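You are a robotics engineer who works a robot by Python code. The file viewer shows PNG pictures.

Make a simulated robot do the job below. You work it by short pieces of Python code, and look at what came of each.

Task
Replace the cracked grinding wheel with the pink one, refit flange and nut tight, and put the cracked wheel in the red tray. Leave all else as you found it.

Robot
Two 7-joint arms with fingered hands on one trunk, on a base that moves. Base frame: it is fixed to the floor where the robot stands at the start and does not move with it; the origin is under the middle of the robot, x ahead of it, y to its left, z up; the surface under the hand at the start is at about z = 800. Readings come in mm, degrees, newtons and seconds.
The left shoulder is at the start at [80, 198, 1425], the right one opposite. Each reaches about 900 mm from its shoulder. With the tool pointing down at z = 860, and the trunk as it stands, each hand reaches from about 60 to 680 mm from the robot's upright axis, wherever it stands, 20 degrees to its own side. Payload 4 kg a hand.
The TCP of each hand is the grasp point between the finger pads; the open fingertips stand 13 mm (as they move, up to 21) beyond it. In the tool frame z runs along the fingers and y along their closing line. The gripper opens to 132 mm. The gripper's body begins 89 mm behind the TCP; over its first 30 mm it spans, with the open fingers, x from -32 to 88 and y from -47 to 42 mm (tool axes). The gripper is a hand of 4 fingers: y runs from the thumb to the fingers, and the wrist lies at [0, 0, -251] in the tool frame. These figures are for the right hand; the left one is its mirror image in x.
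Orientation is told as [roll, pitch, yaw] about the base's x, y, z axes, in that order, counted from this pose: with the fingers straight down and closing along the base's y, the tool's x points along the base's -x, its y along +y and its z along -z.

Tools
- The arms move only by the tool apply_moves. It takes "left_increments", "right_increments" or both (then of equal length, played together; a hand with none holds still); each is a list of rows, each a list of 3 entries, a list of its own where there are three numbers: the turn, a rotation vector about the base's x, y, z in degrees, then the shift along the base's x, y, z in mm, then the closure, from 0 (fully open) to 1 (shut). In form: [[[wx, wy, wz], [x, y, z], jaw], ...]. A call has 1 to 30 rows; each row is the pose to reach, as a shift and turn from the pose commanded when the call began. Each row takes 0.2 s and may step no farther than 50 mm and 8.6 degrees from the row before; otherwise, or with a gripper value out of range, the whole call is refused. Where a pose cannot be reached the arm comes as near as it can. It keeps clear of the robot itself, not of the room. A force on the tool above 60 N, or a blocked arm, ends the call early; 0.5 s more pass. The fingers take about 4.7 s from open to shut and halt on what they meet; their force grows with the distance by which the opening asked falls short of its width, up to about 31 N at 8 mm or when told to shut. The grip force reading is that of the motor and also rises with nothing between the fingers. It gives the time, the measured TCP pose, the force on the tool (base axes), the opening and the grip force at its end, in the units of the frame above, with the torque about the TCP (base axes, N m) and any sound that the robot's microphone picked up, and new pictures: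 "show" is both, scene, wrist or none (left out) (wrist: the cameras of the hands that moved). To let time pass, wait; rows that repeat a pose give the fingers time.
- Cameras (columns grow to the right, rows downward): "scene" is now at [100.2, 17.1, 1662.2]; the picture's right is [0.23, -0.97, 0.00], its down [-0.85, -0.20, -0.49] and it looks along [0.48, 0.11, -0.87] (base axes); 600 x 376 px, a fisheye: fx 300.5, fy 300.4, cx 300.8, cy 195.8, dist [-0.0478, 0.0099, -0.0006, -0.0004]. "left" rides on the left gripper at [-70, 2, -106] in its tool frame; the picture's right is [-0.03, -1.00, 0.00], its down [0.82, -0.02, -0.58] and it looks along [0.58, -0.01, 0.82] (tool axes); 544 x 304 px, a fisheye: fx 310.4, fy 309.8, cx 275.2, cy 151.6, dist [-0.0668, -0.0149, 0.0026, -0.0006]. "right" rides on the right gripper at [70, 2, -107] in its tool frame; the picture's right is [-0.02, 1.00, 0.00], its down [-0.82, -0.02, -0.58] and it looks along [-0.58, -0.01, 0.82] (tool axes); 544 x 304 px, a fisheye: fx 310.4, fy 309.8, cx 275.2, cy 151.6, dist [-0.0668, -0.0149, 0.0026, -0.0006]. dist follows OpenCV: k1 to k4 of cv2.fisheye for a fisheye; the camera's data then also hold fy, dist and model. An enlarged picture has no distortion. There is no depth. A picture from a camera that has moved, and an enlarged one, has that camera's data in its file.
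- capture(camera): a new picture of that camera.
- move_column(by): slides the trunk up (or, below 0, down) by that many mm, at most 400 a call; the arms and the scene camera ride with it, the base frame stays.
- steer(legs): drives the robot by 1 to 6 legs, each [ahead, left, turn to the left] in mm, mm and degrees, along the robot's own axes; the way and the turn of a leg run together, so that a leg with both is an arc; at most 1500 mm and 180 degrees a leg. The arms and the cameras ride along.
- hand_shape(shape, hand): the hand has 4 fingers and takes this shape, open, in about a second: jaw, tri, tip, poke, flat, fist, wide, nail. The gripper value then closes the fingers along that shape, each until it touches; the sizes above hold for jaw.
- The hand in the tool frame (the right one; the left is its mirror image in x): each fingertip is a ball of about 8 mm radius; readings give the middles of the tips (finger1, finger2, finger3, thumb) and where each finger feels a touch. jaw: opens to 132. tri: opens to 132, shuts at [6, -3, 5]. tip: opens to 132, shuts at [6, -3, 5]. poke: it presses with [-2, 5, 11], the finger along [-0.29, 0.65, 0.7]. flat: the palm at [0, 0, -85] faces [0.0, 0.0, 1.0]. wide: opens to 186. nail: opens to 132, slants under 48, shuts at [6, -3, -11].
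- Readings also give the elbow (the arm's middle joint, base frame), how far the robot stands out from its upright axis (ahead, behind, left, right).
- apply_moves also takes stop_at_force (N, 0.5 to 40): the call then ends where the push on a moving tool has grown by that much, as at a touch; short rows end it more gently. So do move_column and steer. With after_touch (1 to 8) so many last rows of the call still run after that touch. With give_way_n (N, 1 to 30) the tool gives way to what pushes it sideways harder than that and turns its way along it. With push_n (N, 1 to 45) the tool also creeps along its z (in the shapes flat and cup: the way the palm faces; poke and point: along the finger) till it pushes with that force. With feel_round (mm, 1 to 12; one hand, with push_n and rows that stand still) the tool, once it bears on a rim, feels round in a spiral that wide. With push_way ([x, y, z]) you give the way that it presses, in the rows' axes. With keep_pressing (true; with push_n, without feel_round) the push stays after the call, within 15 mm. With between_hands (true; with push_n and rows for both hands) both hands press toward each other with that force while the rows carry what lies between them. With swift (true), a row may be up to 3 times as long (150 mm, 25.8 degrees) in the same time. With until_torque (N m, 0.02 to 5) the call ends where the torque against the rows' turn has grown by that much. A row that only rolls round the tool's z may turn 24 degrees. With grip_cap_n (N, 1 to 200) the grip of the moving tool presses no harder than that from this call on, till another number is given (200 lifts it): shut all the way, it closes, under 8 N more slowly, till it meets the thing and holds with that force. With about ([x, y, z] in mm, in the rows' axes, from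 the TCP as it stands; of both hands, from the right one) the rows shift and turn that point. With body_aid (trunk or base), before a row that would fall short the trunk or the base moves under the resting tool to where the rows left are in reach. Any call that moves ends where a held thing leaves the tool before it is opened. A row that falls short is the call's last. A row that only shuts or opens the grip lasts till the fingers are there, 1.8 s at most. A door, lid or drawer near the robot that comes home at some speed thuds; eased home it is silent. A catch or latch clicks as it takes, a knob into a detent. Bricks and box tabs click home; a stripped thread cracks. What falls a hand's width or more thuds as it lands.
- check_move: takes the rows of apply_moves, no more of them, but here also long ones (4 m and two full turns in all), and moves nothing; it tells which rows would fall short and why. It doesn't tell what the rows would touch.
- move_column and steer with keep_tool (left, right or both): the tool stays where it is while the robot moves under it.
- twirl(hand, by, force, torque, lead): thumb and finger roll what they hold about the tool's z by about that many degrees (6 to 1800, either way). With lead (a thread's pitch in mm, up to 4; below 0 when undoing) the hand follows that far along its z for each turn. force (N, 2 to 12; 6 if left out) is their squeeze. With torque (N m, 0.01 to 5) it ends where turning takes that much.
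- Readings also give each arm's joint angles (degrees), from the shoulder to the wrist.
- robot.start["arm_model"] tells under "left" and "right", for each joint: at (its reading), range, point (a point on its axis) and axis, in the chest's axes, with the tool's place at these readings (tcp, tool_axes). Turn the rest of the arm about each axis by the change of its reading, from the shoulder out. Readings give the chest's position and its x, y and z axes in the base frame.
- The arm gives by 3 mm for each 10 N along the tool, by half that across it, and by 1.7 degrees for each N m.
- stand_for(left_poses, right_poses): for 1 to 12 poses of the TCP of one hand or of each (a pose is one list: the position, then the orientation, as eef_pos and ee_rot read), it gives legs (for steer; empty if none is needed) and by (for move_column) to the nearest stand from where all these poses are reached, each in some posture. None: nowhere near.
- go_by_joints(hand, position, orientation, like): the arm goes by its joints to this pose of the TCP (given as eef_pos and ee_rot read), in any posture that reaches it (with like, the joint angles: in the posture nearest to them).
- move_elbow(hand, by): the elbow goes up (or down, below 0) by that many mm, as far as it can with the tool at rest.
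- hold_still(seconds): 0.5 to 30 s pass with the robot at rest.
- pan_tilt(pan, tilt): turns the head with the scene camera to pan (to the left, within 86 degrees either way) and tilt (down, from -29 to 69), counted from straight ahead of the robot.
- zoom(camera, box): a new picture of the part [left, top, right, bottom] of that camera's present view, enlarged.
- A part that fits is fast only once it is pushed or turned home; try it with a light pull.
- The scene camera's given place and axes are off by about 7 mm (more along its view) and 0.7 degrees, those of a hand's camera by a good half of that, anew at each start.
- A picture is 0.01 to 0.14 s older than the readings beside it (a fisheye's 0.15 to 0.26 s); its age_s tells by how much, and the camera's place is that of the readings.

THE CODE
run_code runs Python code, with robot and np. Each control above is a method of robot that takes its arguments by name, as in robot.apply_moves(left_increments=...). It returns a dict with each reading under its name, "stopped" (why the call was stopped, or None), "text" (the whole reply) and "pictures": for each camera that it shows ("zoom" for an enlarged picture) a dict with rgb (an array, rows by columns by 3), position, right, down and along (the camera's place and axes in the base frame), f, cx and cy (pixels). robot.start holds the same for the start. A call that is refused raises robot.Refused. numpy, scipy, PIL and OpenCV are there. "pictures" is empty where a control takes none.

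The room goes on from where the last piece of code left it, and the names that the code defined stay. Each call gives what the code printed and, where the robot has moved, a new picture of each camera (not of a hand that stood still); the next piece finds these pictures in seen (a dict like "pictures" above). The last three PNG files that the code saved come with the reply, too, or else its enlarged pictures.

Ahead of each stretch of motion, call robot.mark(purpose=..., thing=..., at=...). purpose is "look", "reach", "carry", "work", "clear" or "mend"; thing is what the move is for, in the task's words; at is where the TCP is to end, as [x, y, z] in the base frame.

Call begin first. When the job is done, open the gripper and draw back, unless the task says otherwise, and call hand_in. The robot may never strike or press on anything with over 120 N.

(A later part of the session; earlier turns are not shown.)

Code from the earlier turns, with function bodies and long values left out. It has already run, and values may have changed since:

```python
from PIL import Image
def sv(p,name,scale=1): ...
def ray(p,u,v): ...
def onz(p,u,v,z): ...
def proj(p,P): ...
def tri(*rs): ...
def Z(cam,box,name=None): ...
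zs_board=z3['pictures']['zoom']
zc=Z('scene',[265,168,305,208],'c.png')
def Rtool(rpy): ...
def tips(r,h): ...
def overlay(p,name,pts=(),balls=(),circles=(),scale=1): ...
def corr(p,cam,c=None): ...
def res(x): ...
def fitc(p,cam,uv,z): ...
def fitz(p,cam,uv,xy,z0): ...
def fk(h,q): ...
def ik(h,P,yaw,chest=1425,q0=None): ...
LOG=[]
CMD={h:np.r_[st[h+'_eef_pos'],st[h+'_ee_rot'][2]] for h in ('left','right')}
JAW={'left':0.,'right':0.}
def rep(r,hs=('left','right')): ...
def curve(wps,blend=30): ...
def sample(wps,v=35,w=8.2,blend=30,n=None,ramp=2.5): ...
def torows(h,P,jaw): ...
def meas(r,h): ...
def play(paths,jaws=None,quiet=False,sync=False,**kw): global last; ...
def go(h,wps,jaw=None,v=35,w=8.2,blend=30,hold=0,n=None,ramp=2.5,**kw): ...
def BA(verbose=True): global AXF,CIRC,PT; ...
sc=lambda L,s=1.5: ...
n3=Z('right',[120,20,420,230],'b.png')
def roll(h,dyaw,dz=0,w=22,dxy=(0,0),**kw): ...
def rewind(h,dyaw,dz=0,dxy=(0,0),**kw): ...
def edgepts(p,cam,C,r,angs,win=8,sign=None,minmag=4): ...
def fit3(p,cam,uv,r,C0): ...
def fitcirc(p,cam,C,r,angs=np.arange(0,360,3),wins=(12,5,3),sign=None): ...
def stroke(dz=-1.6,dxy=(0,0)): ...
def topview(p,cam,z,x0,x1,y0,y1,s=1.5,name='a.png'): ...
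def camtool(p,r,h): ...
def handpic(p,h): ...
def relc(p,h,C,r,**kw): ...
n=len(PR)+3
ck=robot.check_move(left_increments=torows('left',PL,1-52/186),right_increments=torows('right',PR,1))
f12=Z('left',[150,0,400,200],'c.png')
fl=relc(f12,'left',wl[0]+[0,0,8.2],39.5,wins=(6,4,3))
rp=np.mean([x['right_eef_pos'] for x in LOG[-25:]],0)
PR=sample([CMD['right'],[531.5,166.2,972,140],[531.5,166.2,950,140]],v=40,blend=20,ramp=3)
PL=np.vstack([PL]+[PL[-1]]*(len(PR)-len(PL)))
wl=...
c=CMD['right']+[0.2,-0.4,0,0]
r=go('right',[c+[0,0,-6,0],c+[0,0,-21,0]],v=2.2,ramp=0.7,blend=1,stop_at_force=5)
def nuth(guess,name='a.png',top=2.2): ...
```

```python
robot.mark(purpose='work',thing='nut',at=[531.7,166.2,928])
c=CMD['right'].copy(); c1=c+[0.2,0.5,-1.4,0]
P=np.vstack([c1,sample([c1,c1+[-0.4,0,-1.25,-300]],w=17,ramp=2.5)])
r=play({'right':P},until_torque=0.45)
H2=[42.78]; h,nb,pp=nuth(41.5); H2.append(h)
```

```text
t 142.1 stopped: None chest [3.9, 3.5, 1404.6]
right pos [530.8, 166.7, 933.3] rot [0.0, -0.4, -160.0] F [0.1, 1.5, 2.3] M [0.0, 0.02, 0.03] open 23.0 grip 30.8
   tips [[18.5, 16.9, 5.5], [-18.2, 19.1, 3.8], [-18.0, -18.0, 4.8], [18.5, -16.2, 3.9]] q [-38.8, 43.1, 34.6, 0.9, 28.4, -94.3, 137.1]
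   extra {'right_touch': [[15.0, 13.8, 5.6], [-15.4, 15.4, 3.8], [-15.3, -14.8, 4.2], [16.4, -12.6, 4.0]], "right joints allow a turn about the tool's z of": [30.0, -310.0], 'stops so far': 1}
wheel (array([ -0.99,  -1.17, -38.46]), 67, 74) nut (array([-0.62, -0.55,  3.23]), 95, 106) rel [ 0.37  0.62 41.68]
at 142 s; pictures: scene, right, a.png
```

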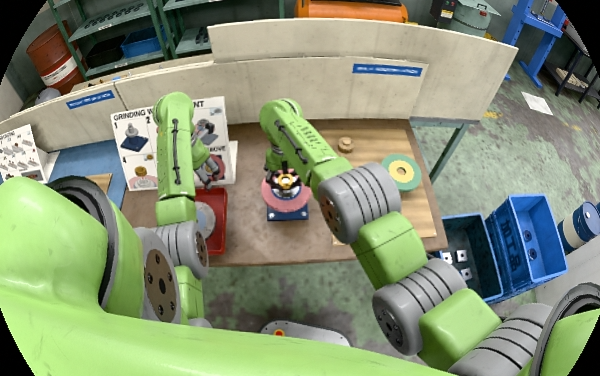

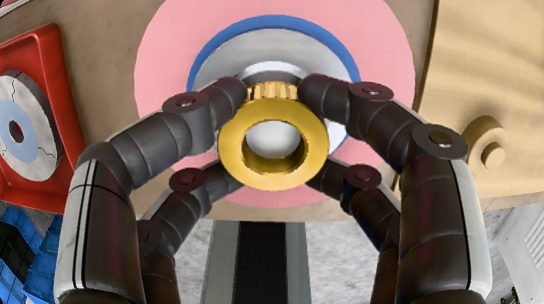

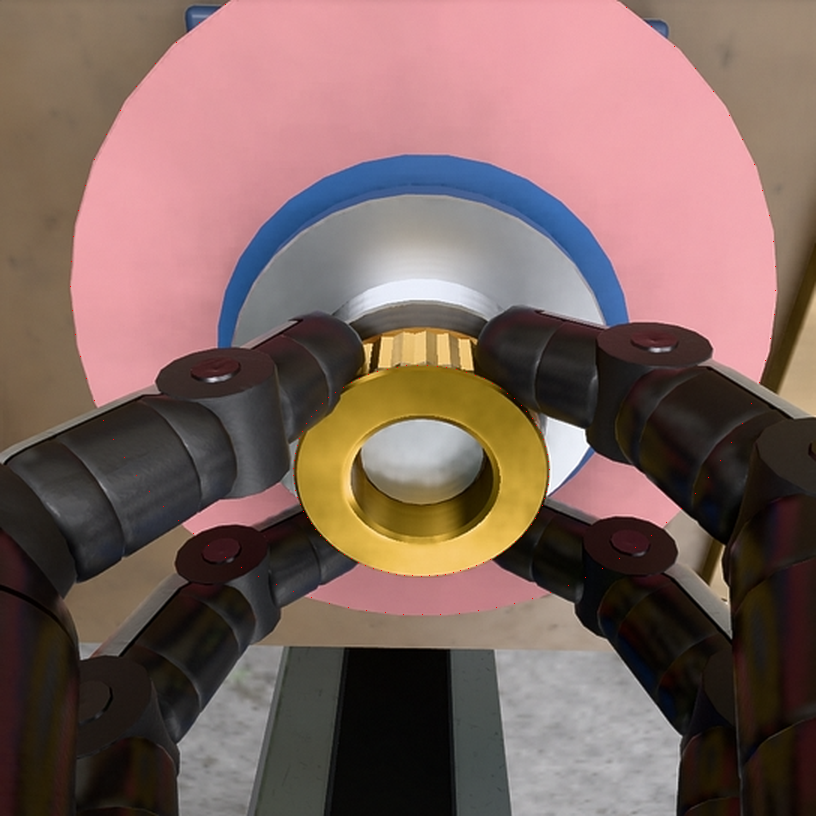

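```python
def strokein(dz=0.4,dxy=(0,0),ang=300,tq=0.45,w=23):
    global nb,pp
    r=rewind('right',ang,dz,dxy,quiet=True); print('rewound',r['right_joint angles'],r['right_ft_force'],r['right_moment'],r['right_grasp_force'])
    if r['stopped']: rep(r); return None
    r=roll('right',-ang,-1.5*ang/360-0.4,w=w,until_torque=tq)
    h,nb,pp=nuth(H2[-1]-1.2,top=3.5); H2.append(h)
    return None if r['stopped'] else H2[-2]-H2[-1]
d=strokein(0.8,(0,0.2))
if d is not None and 0.9<d<1.7: d=strokein()
print(np.array(H2))
```

```text
rewound [-38.9, 41.1, 16.0, 33.5, 35.9, -110.6, -155.5] [-1.2, 1.5, -0.1] [0.01, -0.01, 0.02] 21.9
t 153.6 stopped: None chest [3.8, 2.5, 1403.3]
right pos [531.5, 165.4, 930.0] rot [0.1, -0.3, -159.8] F [0.7, -0.7, 0.4] M [0.05, -0.04, 0.0] open 24.0 grip 21.3
   tips [[18.6, 17.6, 4.4], [-18.0, 17.0, 3.8], [-17.6, -18.7, 4.1], [18.9, -17.6, 3.7]] q [-38.9, 42.3, 35.4, 1.1, 28.3, -94.3, 137.1]
   extra {'right_touch': [[15.7, 13.9, 3.8], [-15.0, 15.2, 3.5], [-14.9, -14.7, 3.8], [15.7, -14.8, 4.0]], "right joints allow a turn about the tool's z of": [30.0, -310.0], 'stops so far': 1}
wheel (array([ -0.44,   0.07, -35.86]), 67, 77) nut (array([-0.01,  0.64,  4.61]), 97, 113) rel [ 0.44  0.56 40.47]
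rewound [-38.7, 40.7, 16.3, 33.8, 36.4, -110.8, -155.4] [0.1, 0.9, 0.6] [-0.01, 0.04, 0.03] 21.7
t 163.2 stopped: None chest [4.1, 1.7, 1402.2]
right pos [530.3, 165.0, 929.5] rot [0.4, -0.1, -160.1] F [-0.8, -2.6, -0.1] M [-0.01, 0.06, 0.05] open 27.2 grip 31.3
   tips [[18.6, 17.6, 4.4], [-18.0, 17.0, 3.8], [-18.1, -17.6, 3.6], [18.9, -19.1, 3.5]] q [-39.0, 42.4, 35.2, 1.0, 28.0, -94.1, 137.3]
   extra {'right_touch': [[15.0, 13.4, 4.2], [-14.4, 13.2, 4.4], [-15.5, -15.0, 3.7], [16.5, -15.9, 4.0]], "right joints allow a turn about the tool's z of": [30.0, -310.0], 'stops so far': 1}
wheel (array([  0.12,   0.1 , -34.91]), 70, 80) nut (array([0.1 , 0.71, 4.36]), 97, 116) rel [-0.02  0.61 39.27]
[42.78 41.68 40.47 39.27]
at 163 s; pictures: scene, right, a.png
```

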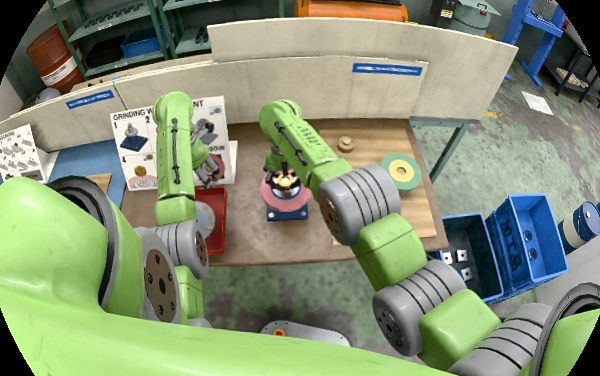

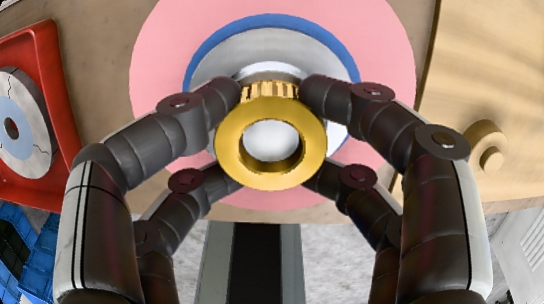

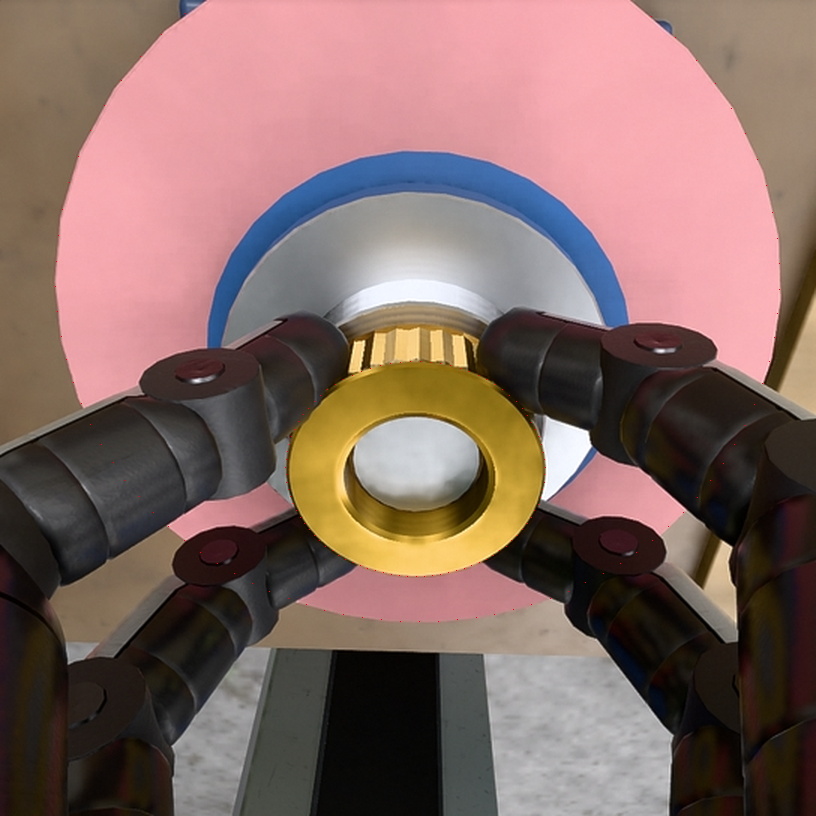

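```python
b=relc(n3,'right',[1.4,1.9,0.5],21.67,sign=(-.3,-.3,.9)); a=relc(n3,'right',b[0]-[0,0,36.3],74.4); H_T=(b[0]-a[0])[2]; print('tight height at the start',H_T)
d=strokein(1.9,(0,-0.2))
print(np.array(H2),'degrees left',(H2[-1]-H_T)/1.5*360)
```

```text
tight height at the start 36.95226781485264
rewound [-38.8, 41.1, 16.4, 33.3, 36.0, -110.9, -155.2] [0.9, 2.3, 1.1] [0.01, 0.04, 0.05] 31.0
t 172.7 stopped: None chest [3.5, 2.8, 1401.0]
right pos [531.1, 165.8, 928.5] rot [0.2, -0.3, -160.1] F [0.0, 3.2, 0.1] M [0.0, 0.01, 0.04] open 23.9 grip 30.4
   tips [[17.4, 16.8, 3.6], [-17.6, 17.7, 3.7], [-18.0, -19.1, 3.8], [18.2, -17.1, 4.5]] q [-38.9, 42.4, 35.4, 1.0, 28.4, -94.5, 137.4]
   extra {'right_touch': [[15.1, 14.0, 3.7], [-15.4, 14.6, 4.6], [-14.8, -15.6, 4.2], [15.4, -14.3, 4.0]], "right joints allow a turn about the tool's z of": [30.0, -320.0], 'stops so far': 1}
wheel (array([ -0.92,  -0.51, -35.07]), 68, 75) nut (array([-0.52,  0.07,  2.86]), 91, 109) rel [ 0.41  0.58 37.93]
[42.78 41.68 40.47 39.27 37.93] degrees left 235.1816558880853
at 173 s; pictures: scene, right, a.png
```

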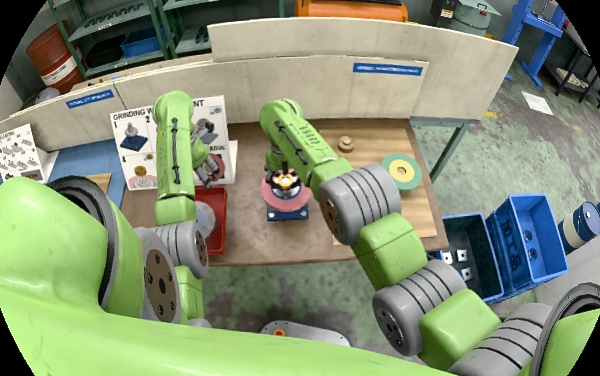

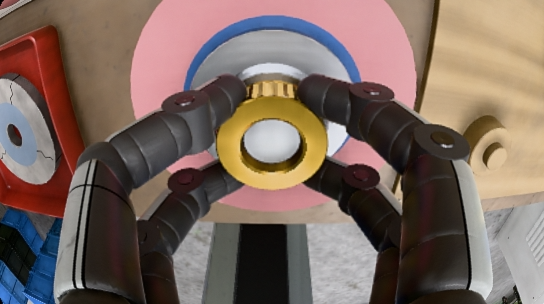

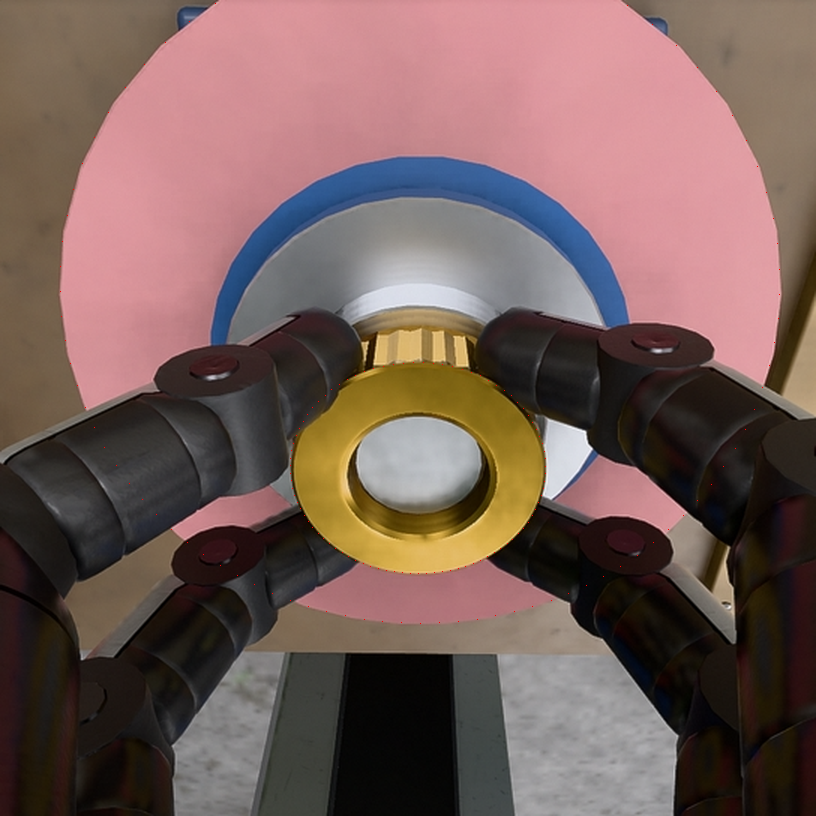

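```python
r=rewind('right',300,0.4,(0,0.3))
if not r['stopped']:
    c=CMD['right'].copy(); A=np.cumsum([8,18,23,23,23,23,22,18,13,9,7]+[6]*18)
    r=play({'right':[c+[0,0,-1.5*a/360,-a] for a in A]},until_torque=0.5)
    h,nb,pp=nuth(37,top=2.8); H2.append(h)
    t1=Z('right',[195,50,355,210],'b.png'); rt1=r
```

```text
t 178.8 stopped: None chest [3.4, 2.4, 1400.9]
right pos [530.6, 165.2, 931.0] rot [0.1, -0.1, 139.9] F [1.0, 0.6, -1.1] M [0.02, -0.01, 0.03] open 25.4 grip 22.5
   tips [[17.4, 16.8, 3.6], [-18.3, 19.1, 3.9], [-18.0, -19.1, 3.8], [19.1, -18.4, 3.7]] q [-38.8, 40.8, 16.5, 33.6, 36.1, -110.9, -155.1]
   extra {'right_touch': [[15.2, 14.4, 3.2], [-15.3, 14.5, 4.1], [-14.3, -16.4, 3.4], [15.2, -15.1, 3.5]], "right joints allow a turn about the tool's z of": [330.0, -20.0], 'stops so far': 1}
t 184.0 stopped: stopped in row 22 (right hand): the torque grew by the amount asked; the commanded pose is now the measured one chest [3.9, 2.8, 1400.2]
right pos [532.0, 167.6, 929.5] rot [0.4, -0.1, -104.4] F [0.1, 0.8, -0.8] M [0.04, -0.01, 0.37] open 24.8 grip 31.2
   tips [[17.4, 16.8, 3.6], [-17.7, 17.5, 3.6], [-18.5, -18.6, 3.7], [18.8, -16.8, 4.2]] q [-39.1, 41.5, 36.2, 1.6, 28.2, -94.7, 81.9]
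   extra {'right_touch': [[15.4, 14.2, 4.8], [-15.6, 15.1, 4.2], [-15.6, -14.4, 4.1], [15.4, -14.2, 4.1]], "right joints allow a turn about the tool's z of": [90.0, -260.0], 'stops so far': 1, 'stopped in row 22 (right hand)': 'the torque grew by the amount asked; the commanded pose is now the measured one'}
wheel (array([  0.02,  -1.47, -34.59]), 73, 80) nut (array([-0.02, -0.43,  2.31]), 81, 109) rel [-0.04  1.04 36.9 ]
at 184 s; pictures: scene, right, a.png, b.png
```

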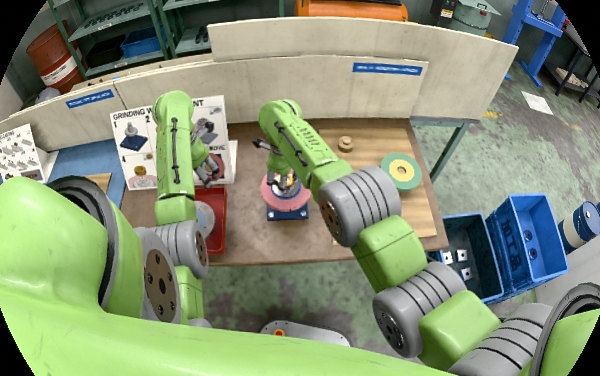

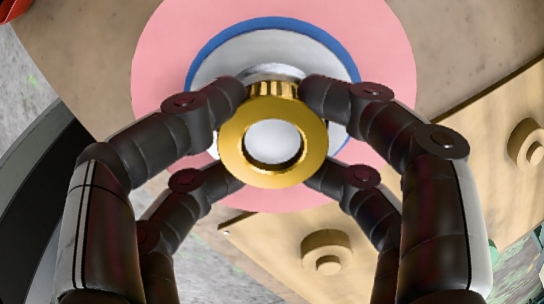

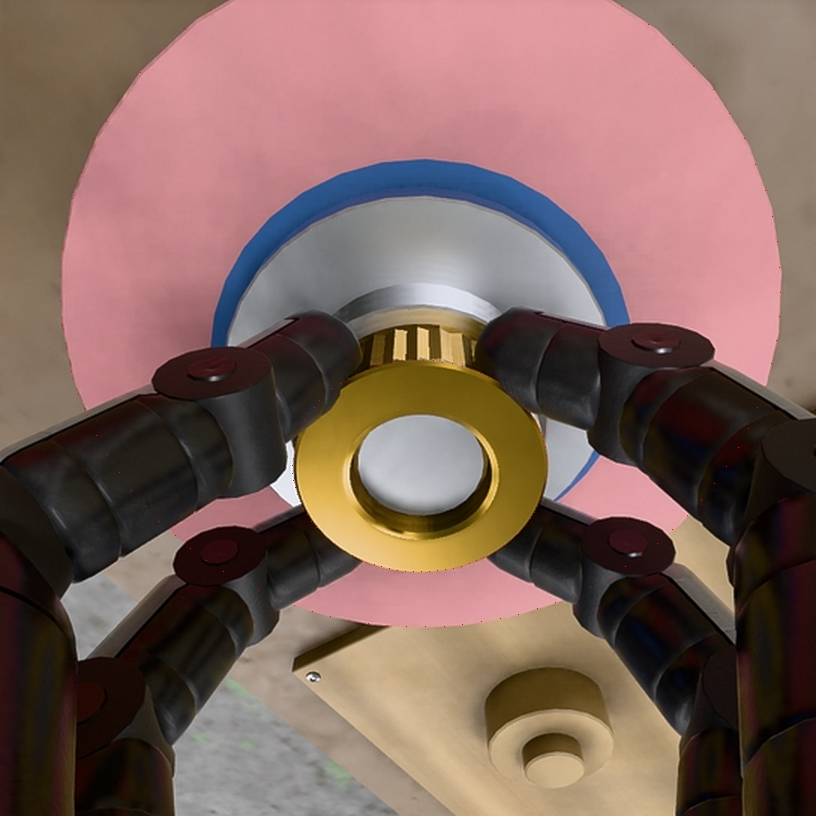

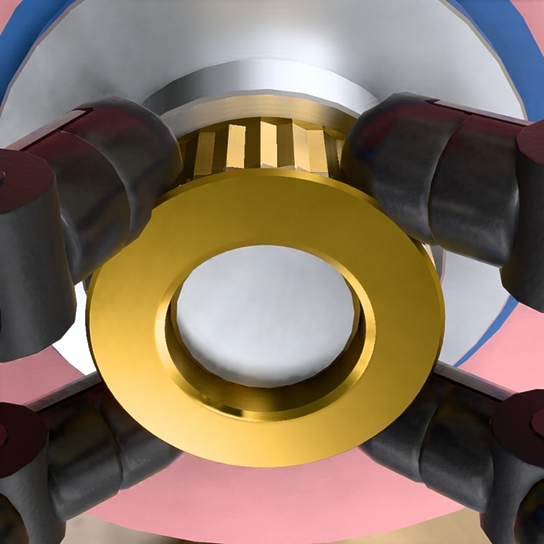

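```python
c=CMD['right'].copy()
r=play({'right':[c+[0,0,0,-a] for a in np.arange(1.5,31,1.5)]},until_torque=0.65)
t2=Z('right',[195,50,355,210]); rt2=r
Image.fromarray(np.hstack([t1['rgb'],t2['rgb']])).save('a.png')
```

```text
t 185.2 stopped: stopped in row 4 (right hand): the torque grew by the amount asked; the commanded pose is now the measured one chest [4.0, 2.6, 1400.1]
right pos [531.9, 167.6, 929.4] rot [0.4, -0.2, -106.1] F [1.6, 0.2, -0.2] M [0.03, -0.03, 0.67] open 24.8 grip 31.2
   tips [[17.4, 16.8, 3.6], [-17.7, 17.5, 3.6], [-18.5, -18.6, 3.7], [18.8, -16.8, 4.2]] q [-39.1, 41.5, 36.3, 1.6, 28.1, -94.7, 83.8]
   extra {'right_touch': [[15.4, 14.3, 4.7], [-15.0, 14.8, 4.0], [-14.8, -14.9, 5.0], [16.2, -14.2, 3.9]], "right joints allow a turn about the tool's z of": [80.0, -260.0], 'stops so far': 1, 'stopped in row 4 (right hand)': 'the torque grew by the amount asked; the commanded pose is now the measured one'}
at 185 s; pictures: scene, a.png
```

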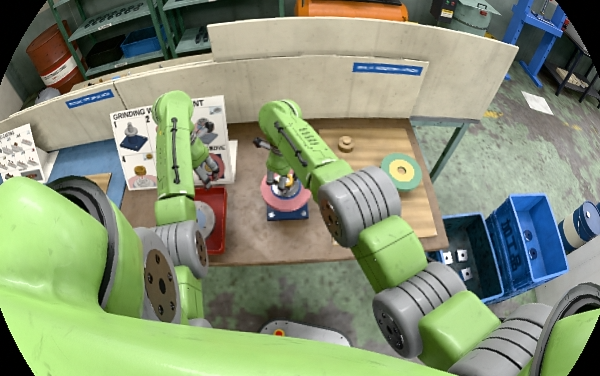

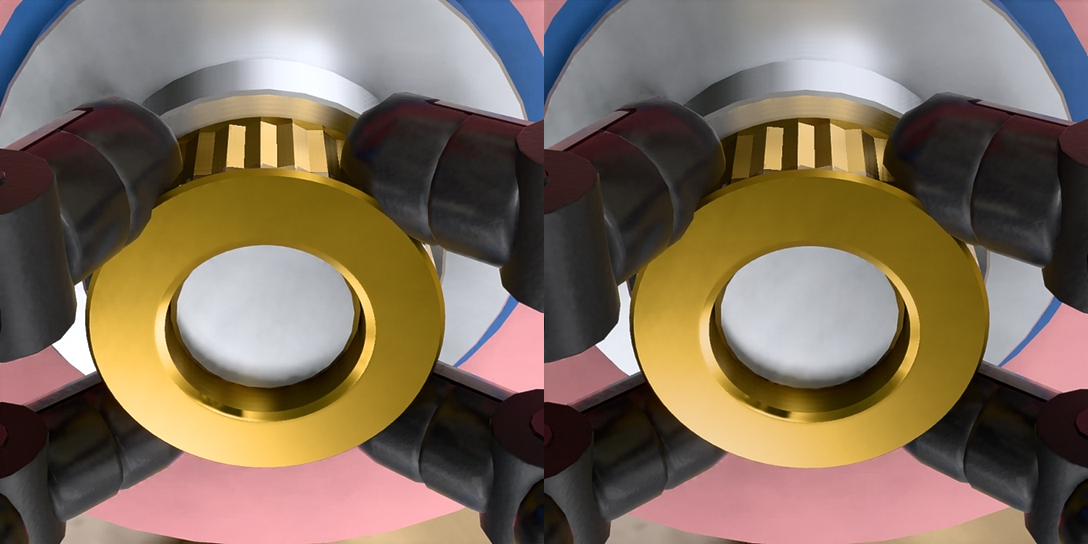

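```python
c=CMD['right'].copy()
robot.mark(purpose='clear',thing='nut',at=[450,-90,1010])
P=np.vstack([c,sample([c,[c[0],c[1],990,c[3]],[450,-90,1010,c[3]-15]],v=36,blend=30,ramp=2.5)])
J=[1-52/132]+[0]*(len(P)-1)
r=play({'right':P,'left':[CMD['left']]*len(P)},{'right':J,'left':[JAW['left']]+[1-132/186]*(len(P)-1)})
e1=Z('scene',[260,160,312,212]); e2=Z('scene',[100,90,460,280],'b.png')
Image.fromarray(np.hstack([zc['rgb'],e1['rgb']])).save('a.png')
e3=Z('scene',[150,175,250,265],'c.png')
a=fitcirc(e1,'scene',[531,166,895],74.4); print('wheel',a)
print('green',fitcirc(e2,'scene',[715,-184,849.5],44.8,wins=(5,3)),fitcirc(zs_board,'scene',[715,-184,849.5],44.8,wins=(6,3)))
print([ (x['time_s'],k,x[k]) for x in LOG for k in x if 'sound' in k or 'hear' in k])
```

```text
t 189.8 stopped: None chest [1.8, 0.6, 1399.5]
right pos [447.0, -91.0, 1008.1] rot [0.3, -0.3, -122.0] F [0.1, 0.2, -0.2] M [-0.01, -0.04, 0.0] open 131.4 grip 0.0
   tips [[17.7, 74.2, 6.3], [-17.5, 73.9, 6.2], [-17.9, -73.9, 5.4], [18.1, -73.5, 4.8]] q [-16.4, -32.2, 96.1, 41.2, 48.4, -132.7, 97.1]
left pos [455.5, 384.0, 989.7] rot [-0.4, 0.2, -20.1] F [0.3, -0.2, -0.2] M [0.01, -0.02, 0.0] open 131.4 grip 0.0
   tips [[-18.4, 74.1, 5.3], [17.8, 74.2, 6.6], [18.2, -73.8, 5.3], [-18.1, -73.9, 6.4]] q [26.5, -19.4, 86.4, 35.9, 46.9, -129.6, 90.2]
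   extra {"left joints allow a turn about the tool's z of": [290.0, -80.0], "right joints allow a turn about the tool's z of": [70.0, -290.0], 'stops so far': 1}
wheel (array([532.22, 165.39, 894.47]), 116, 120)
green (array([ 717.55, -188.43,  851.29]), 9, 70) (array([ 713.  , -183.44,  853.15]), 116, 120)
[]
at 190 s; pictures: scene, right, left, b.png, a.png, c.png
```

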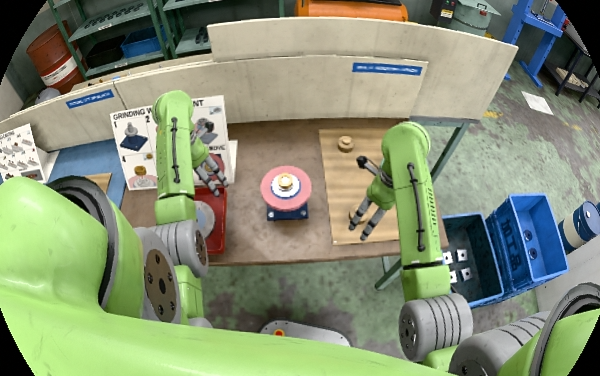

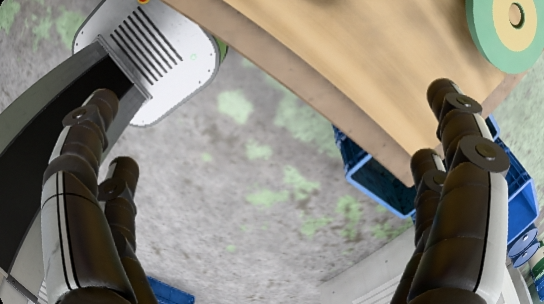

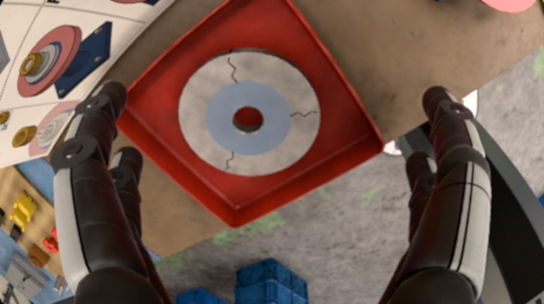

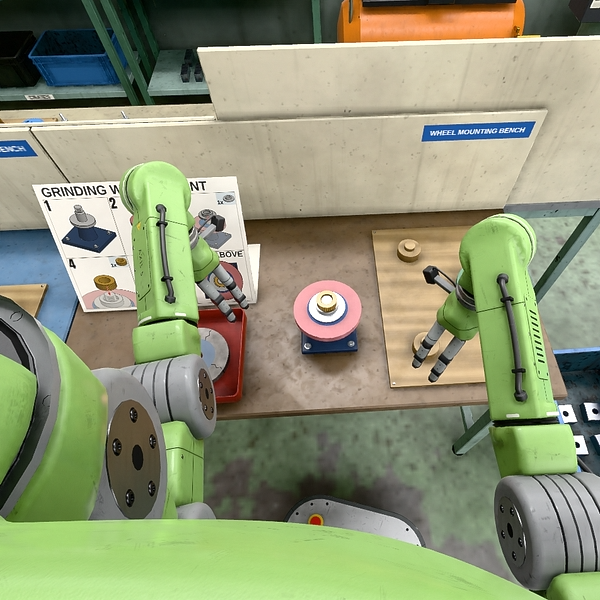

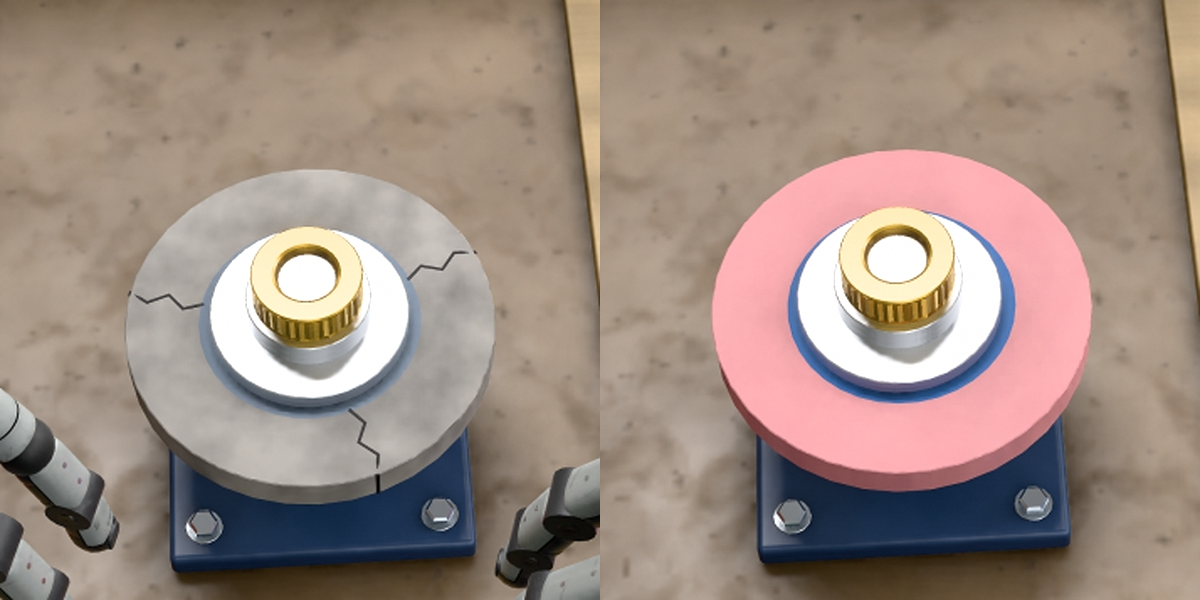

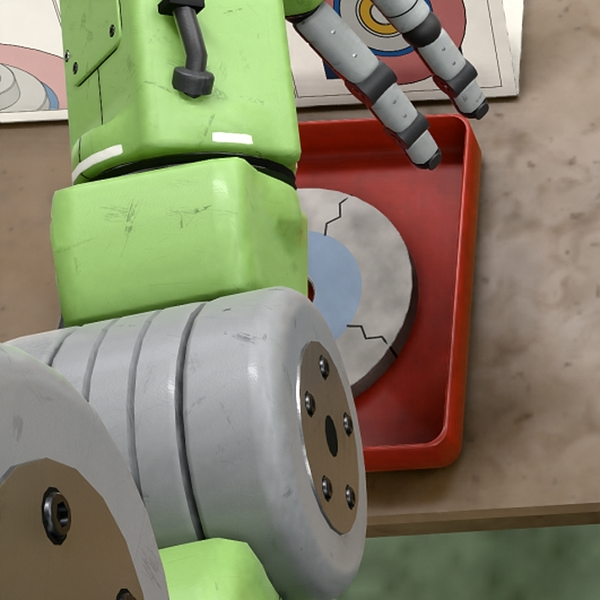

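Request:
hand_in()

```text
Handed in.
```

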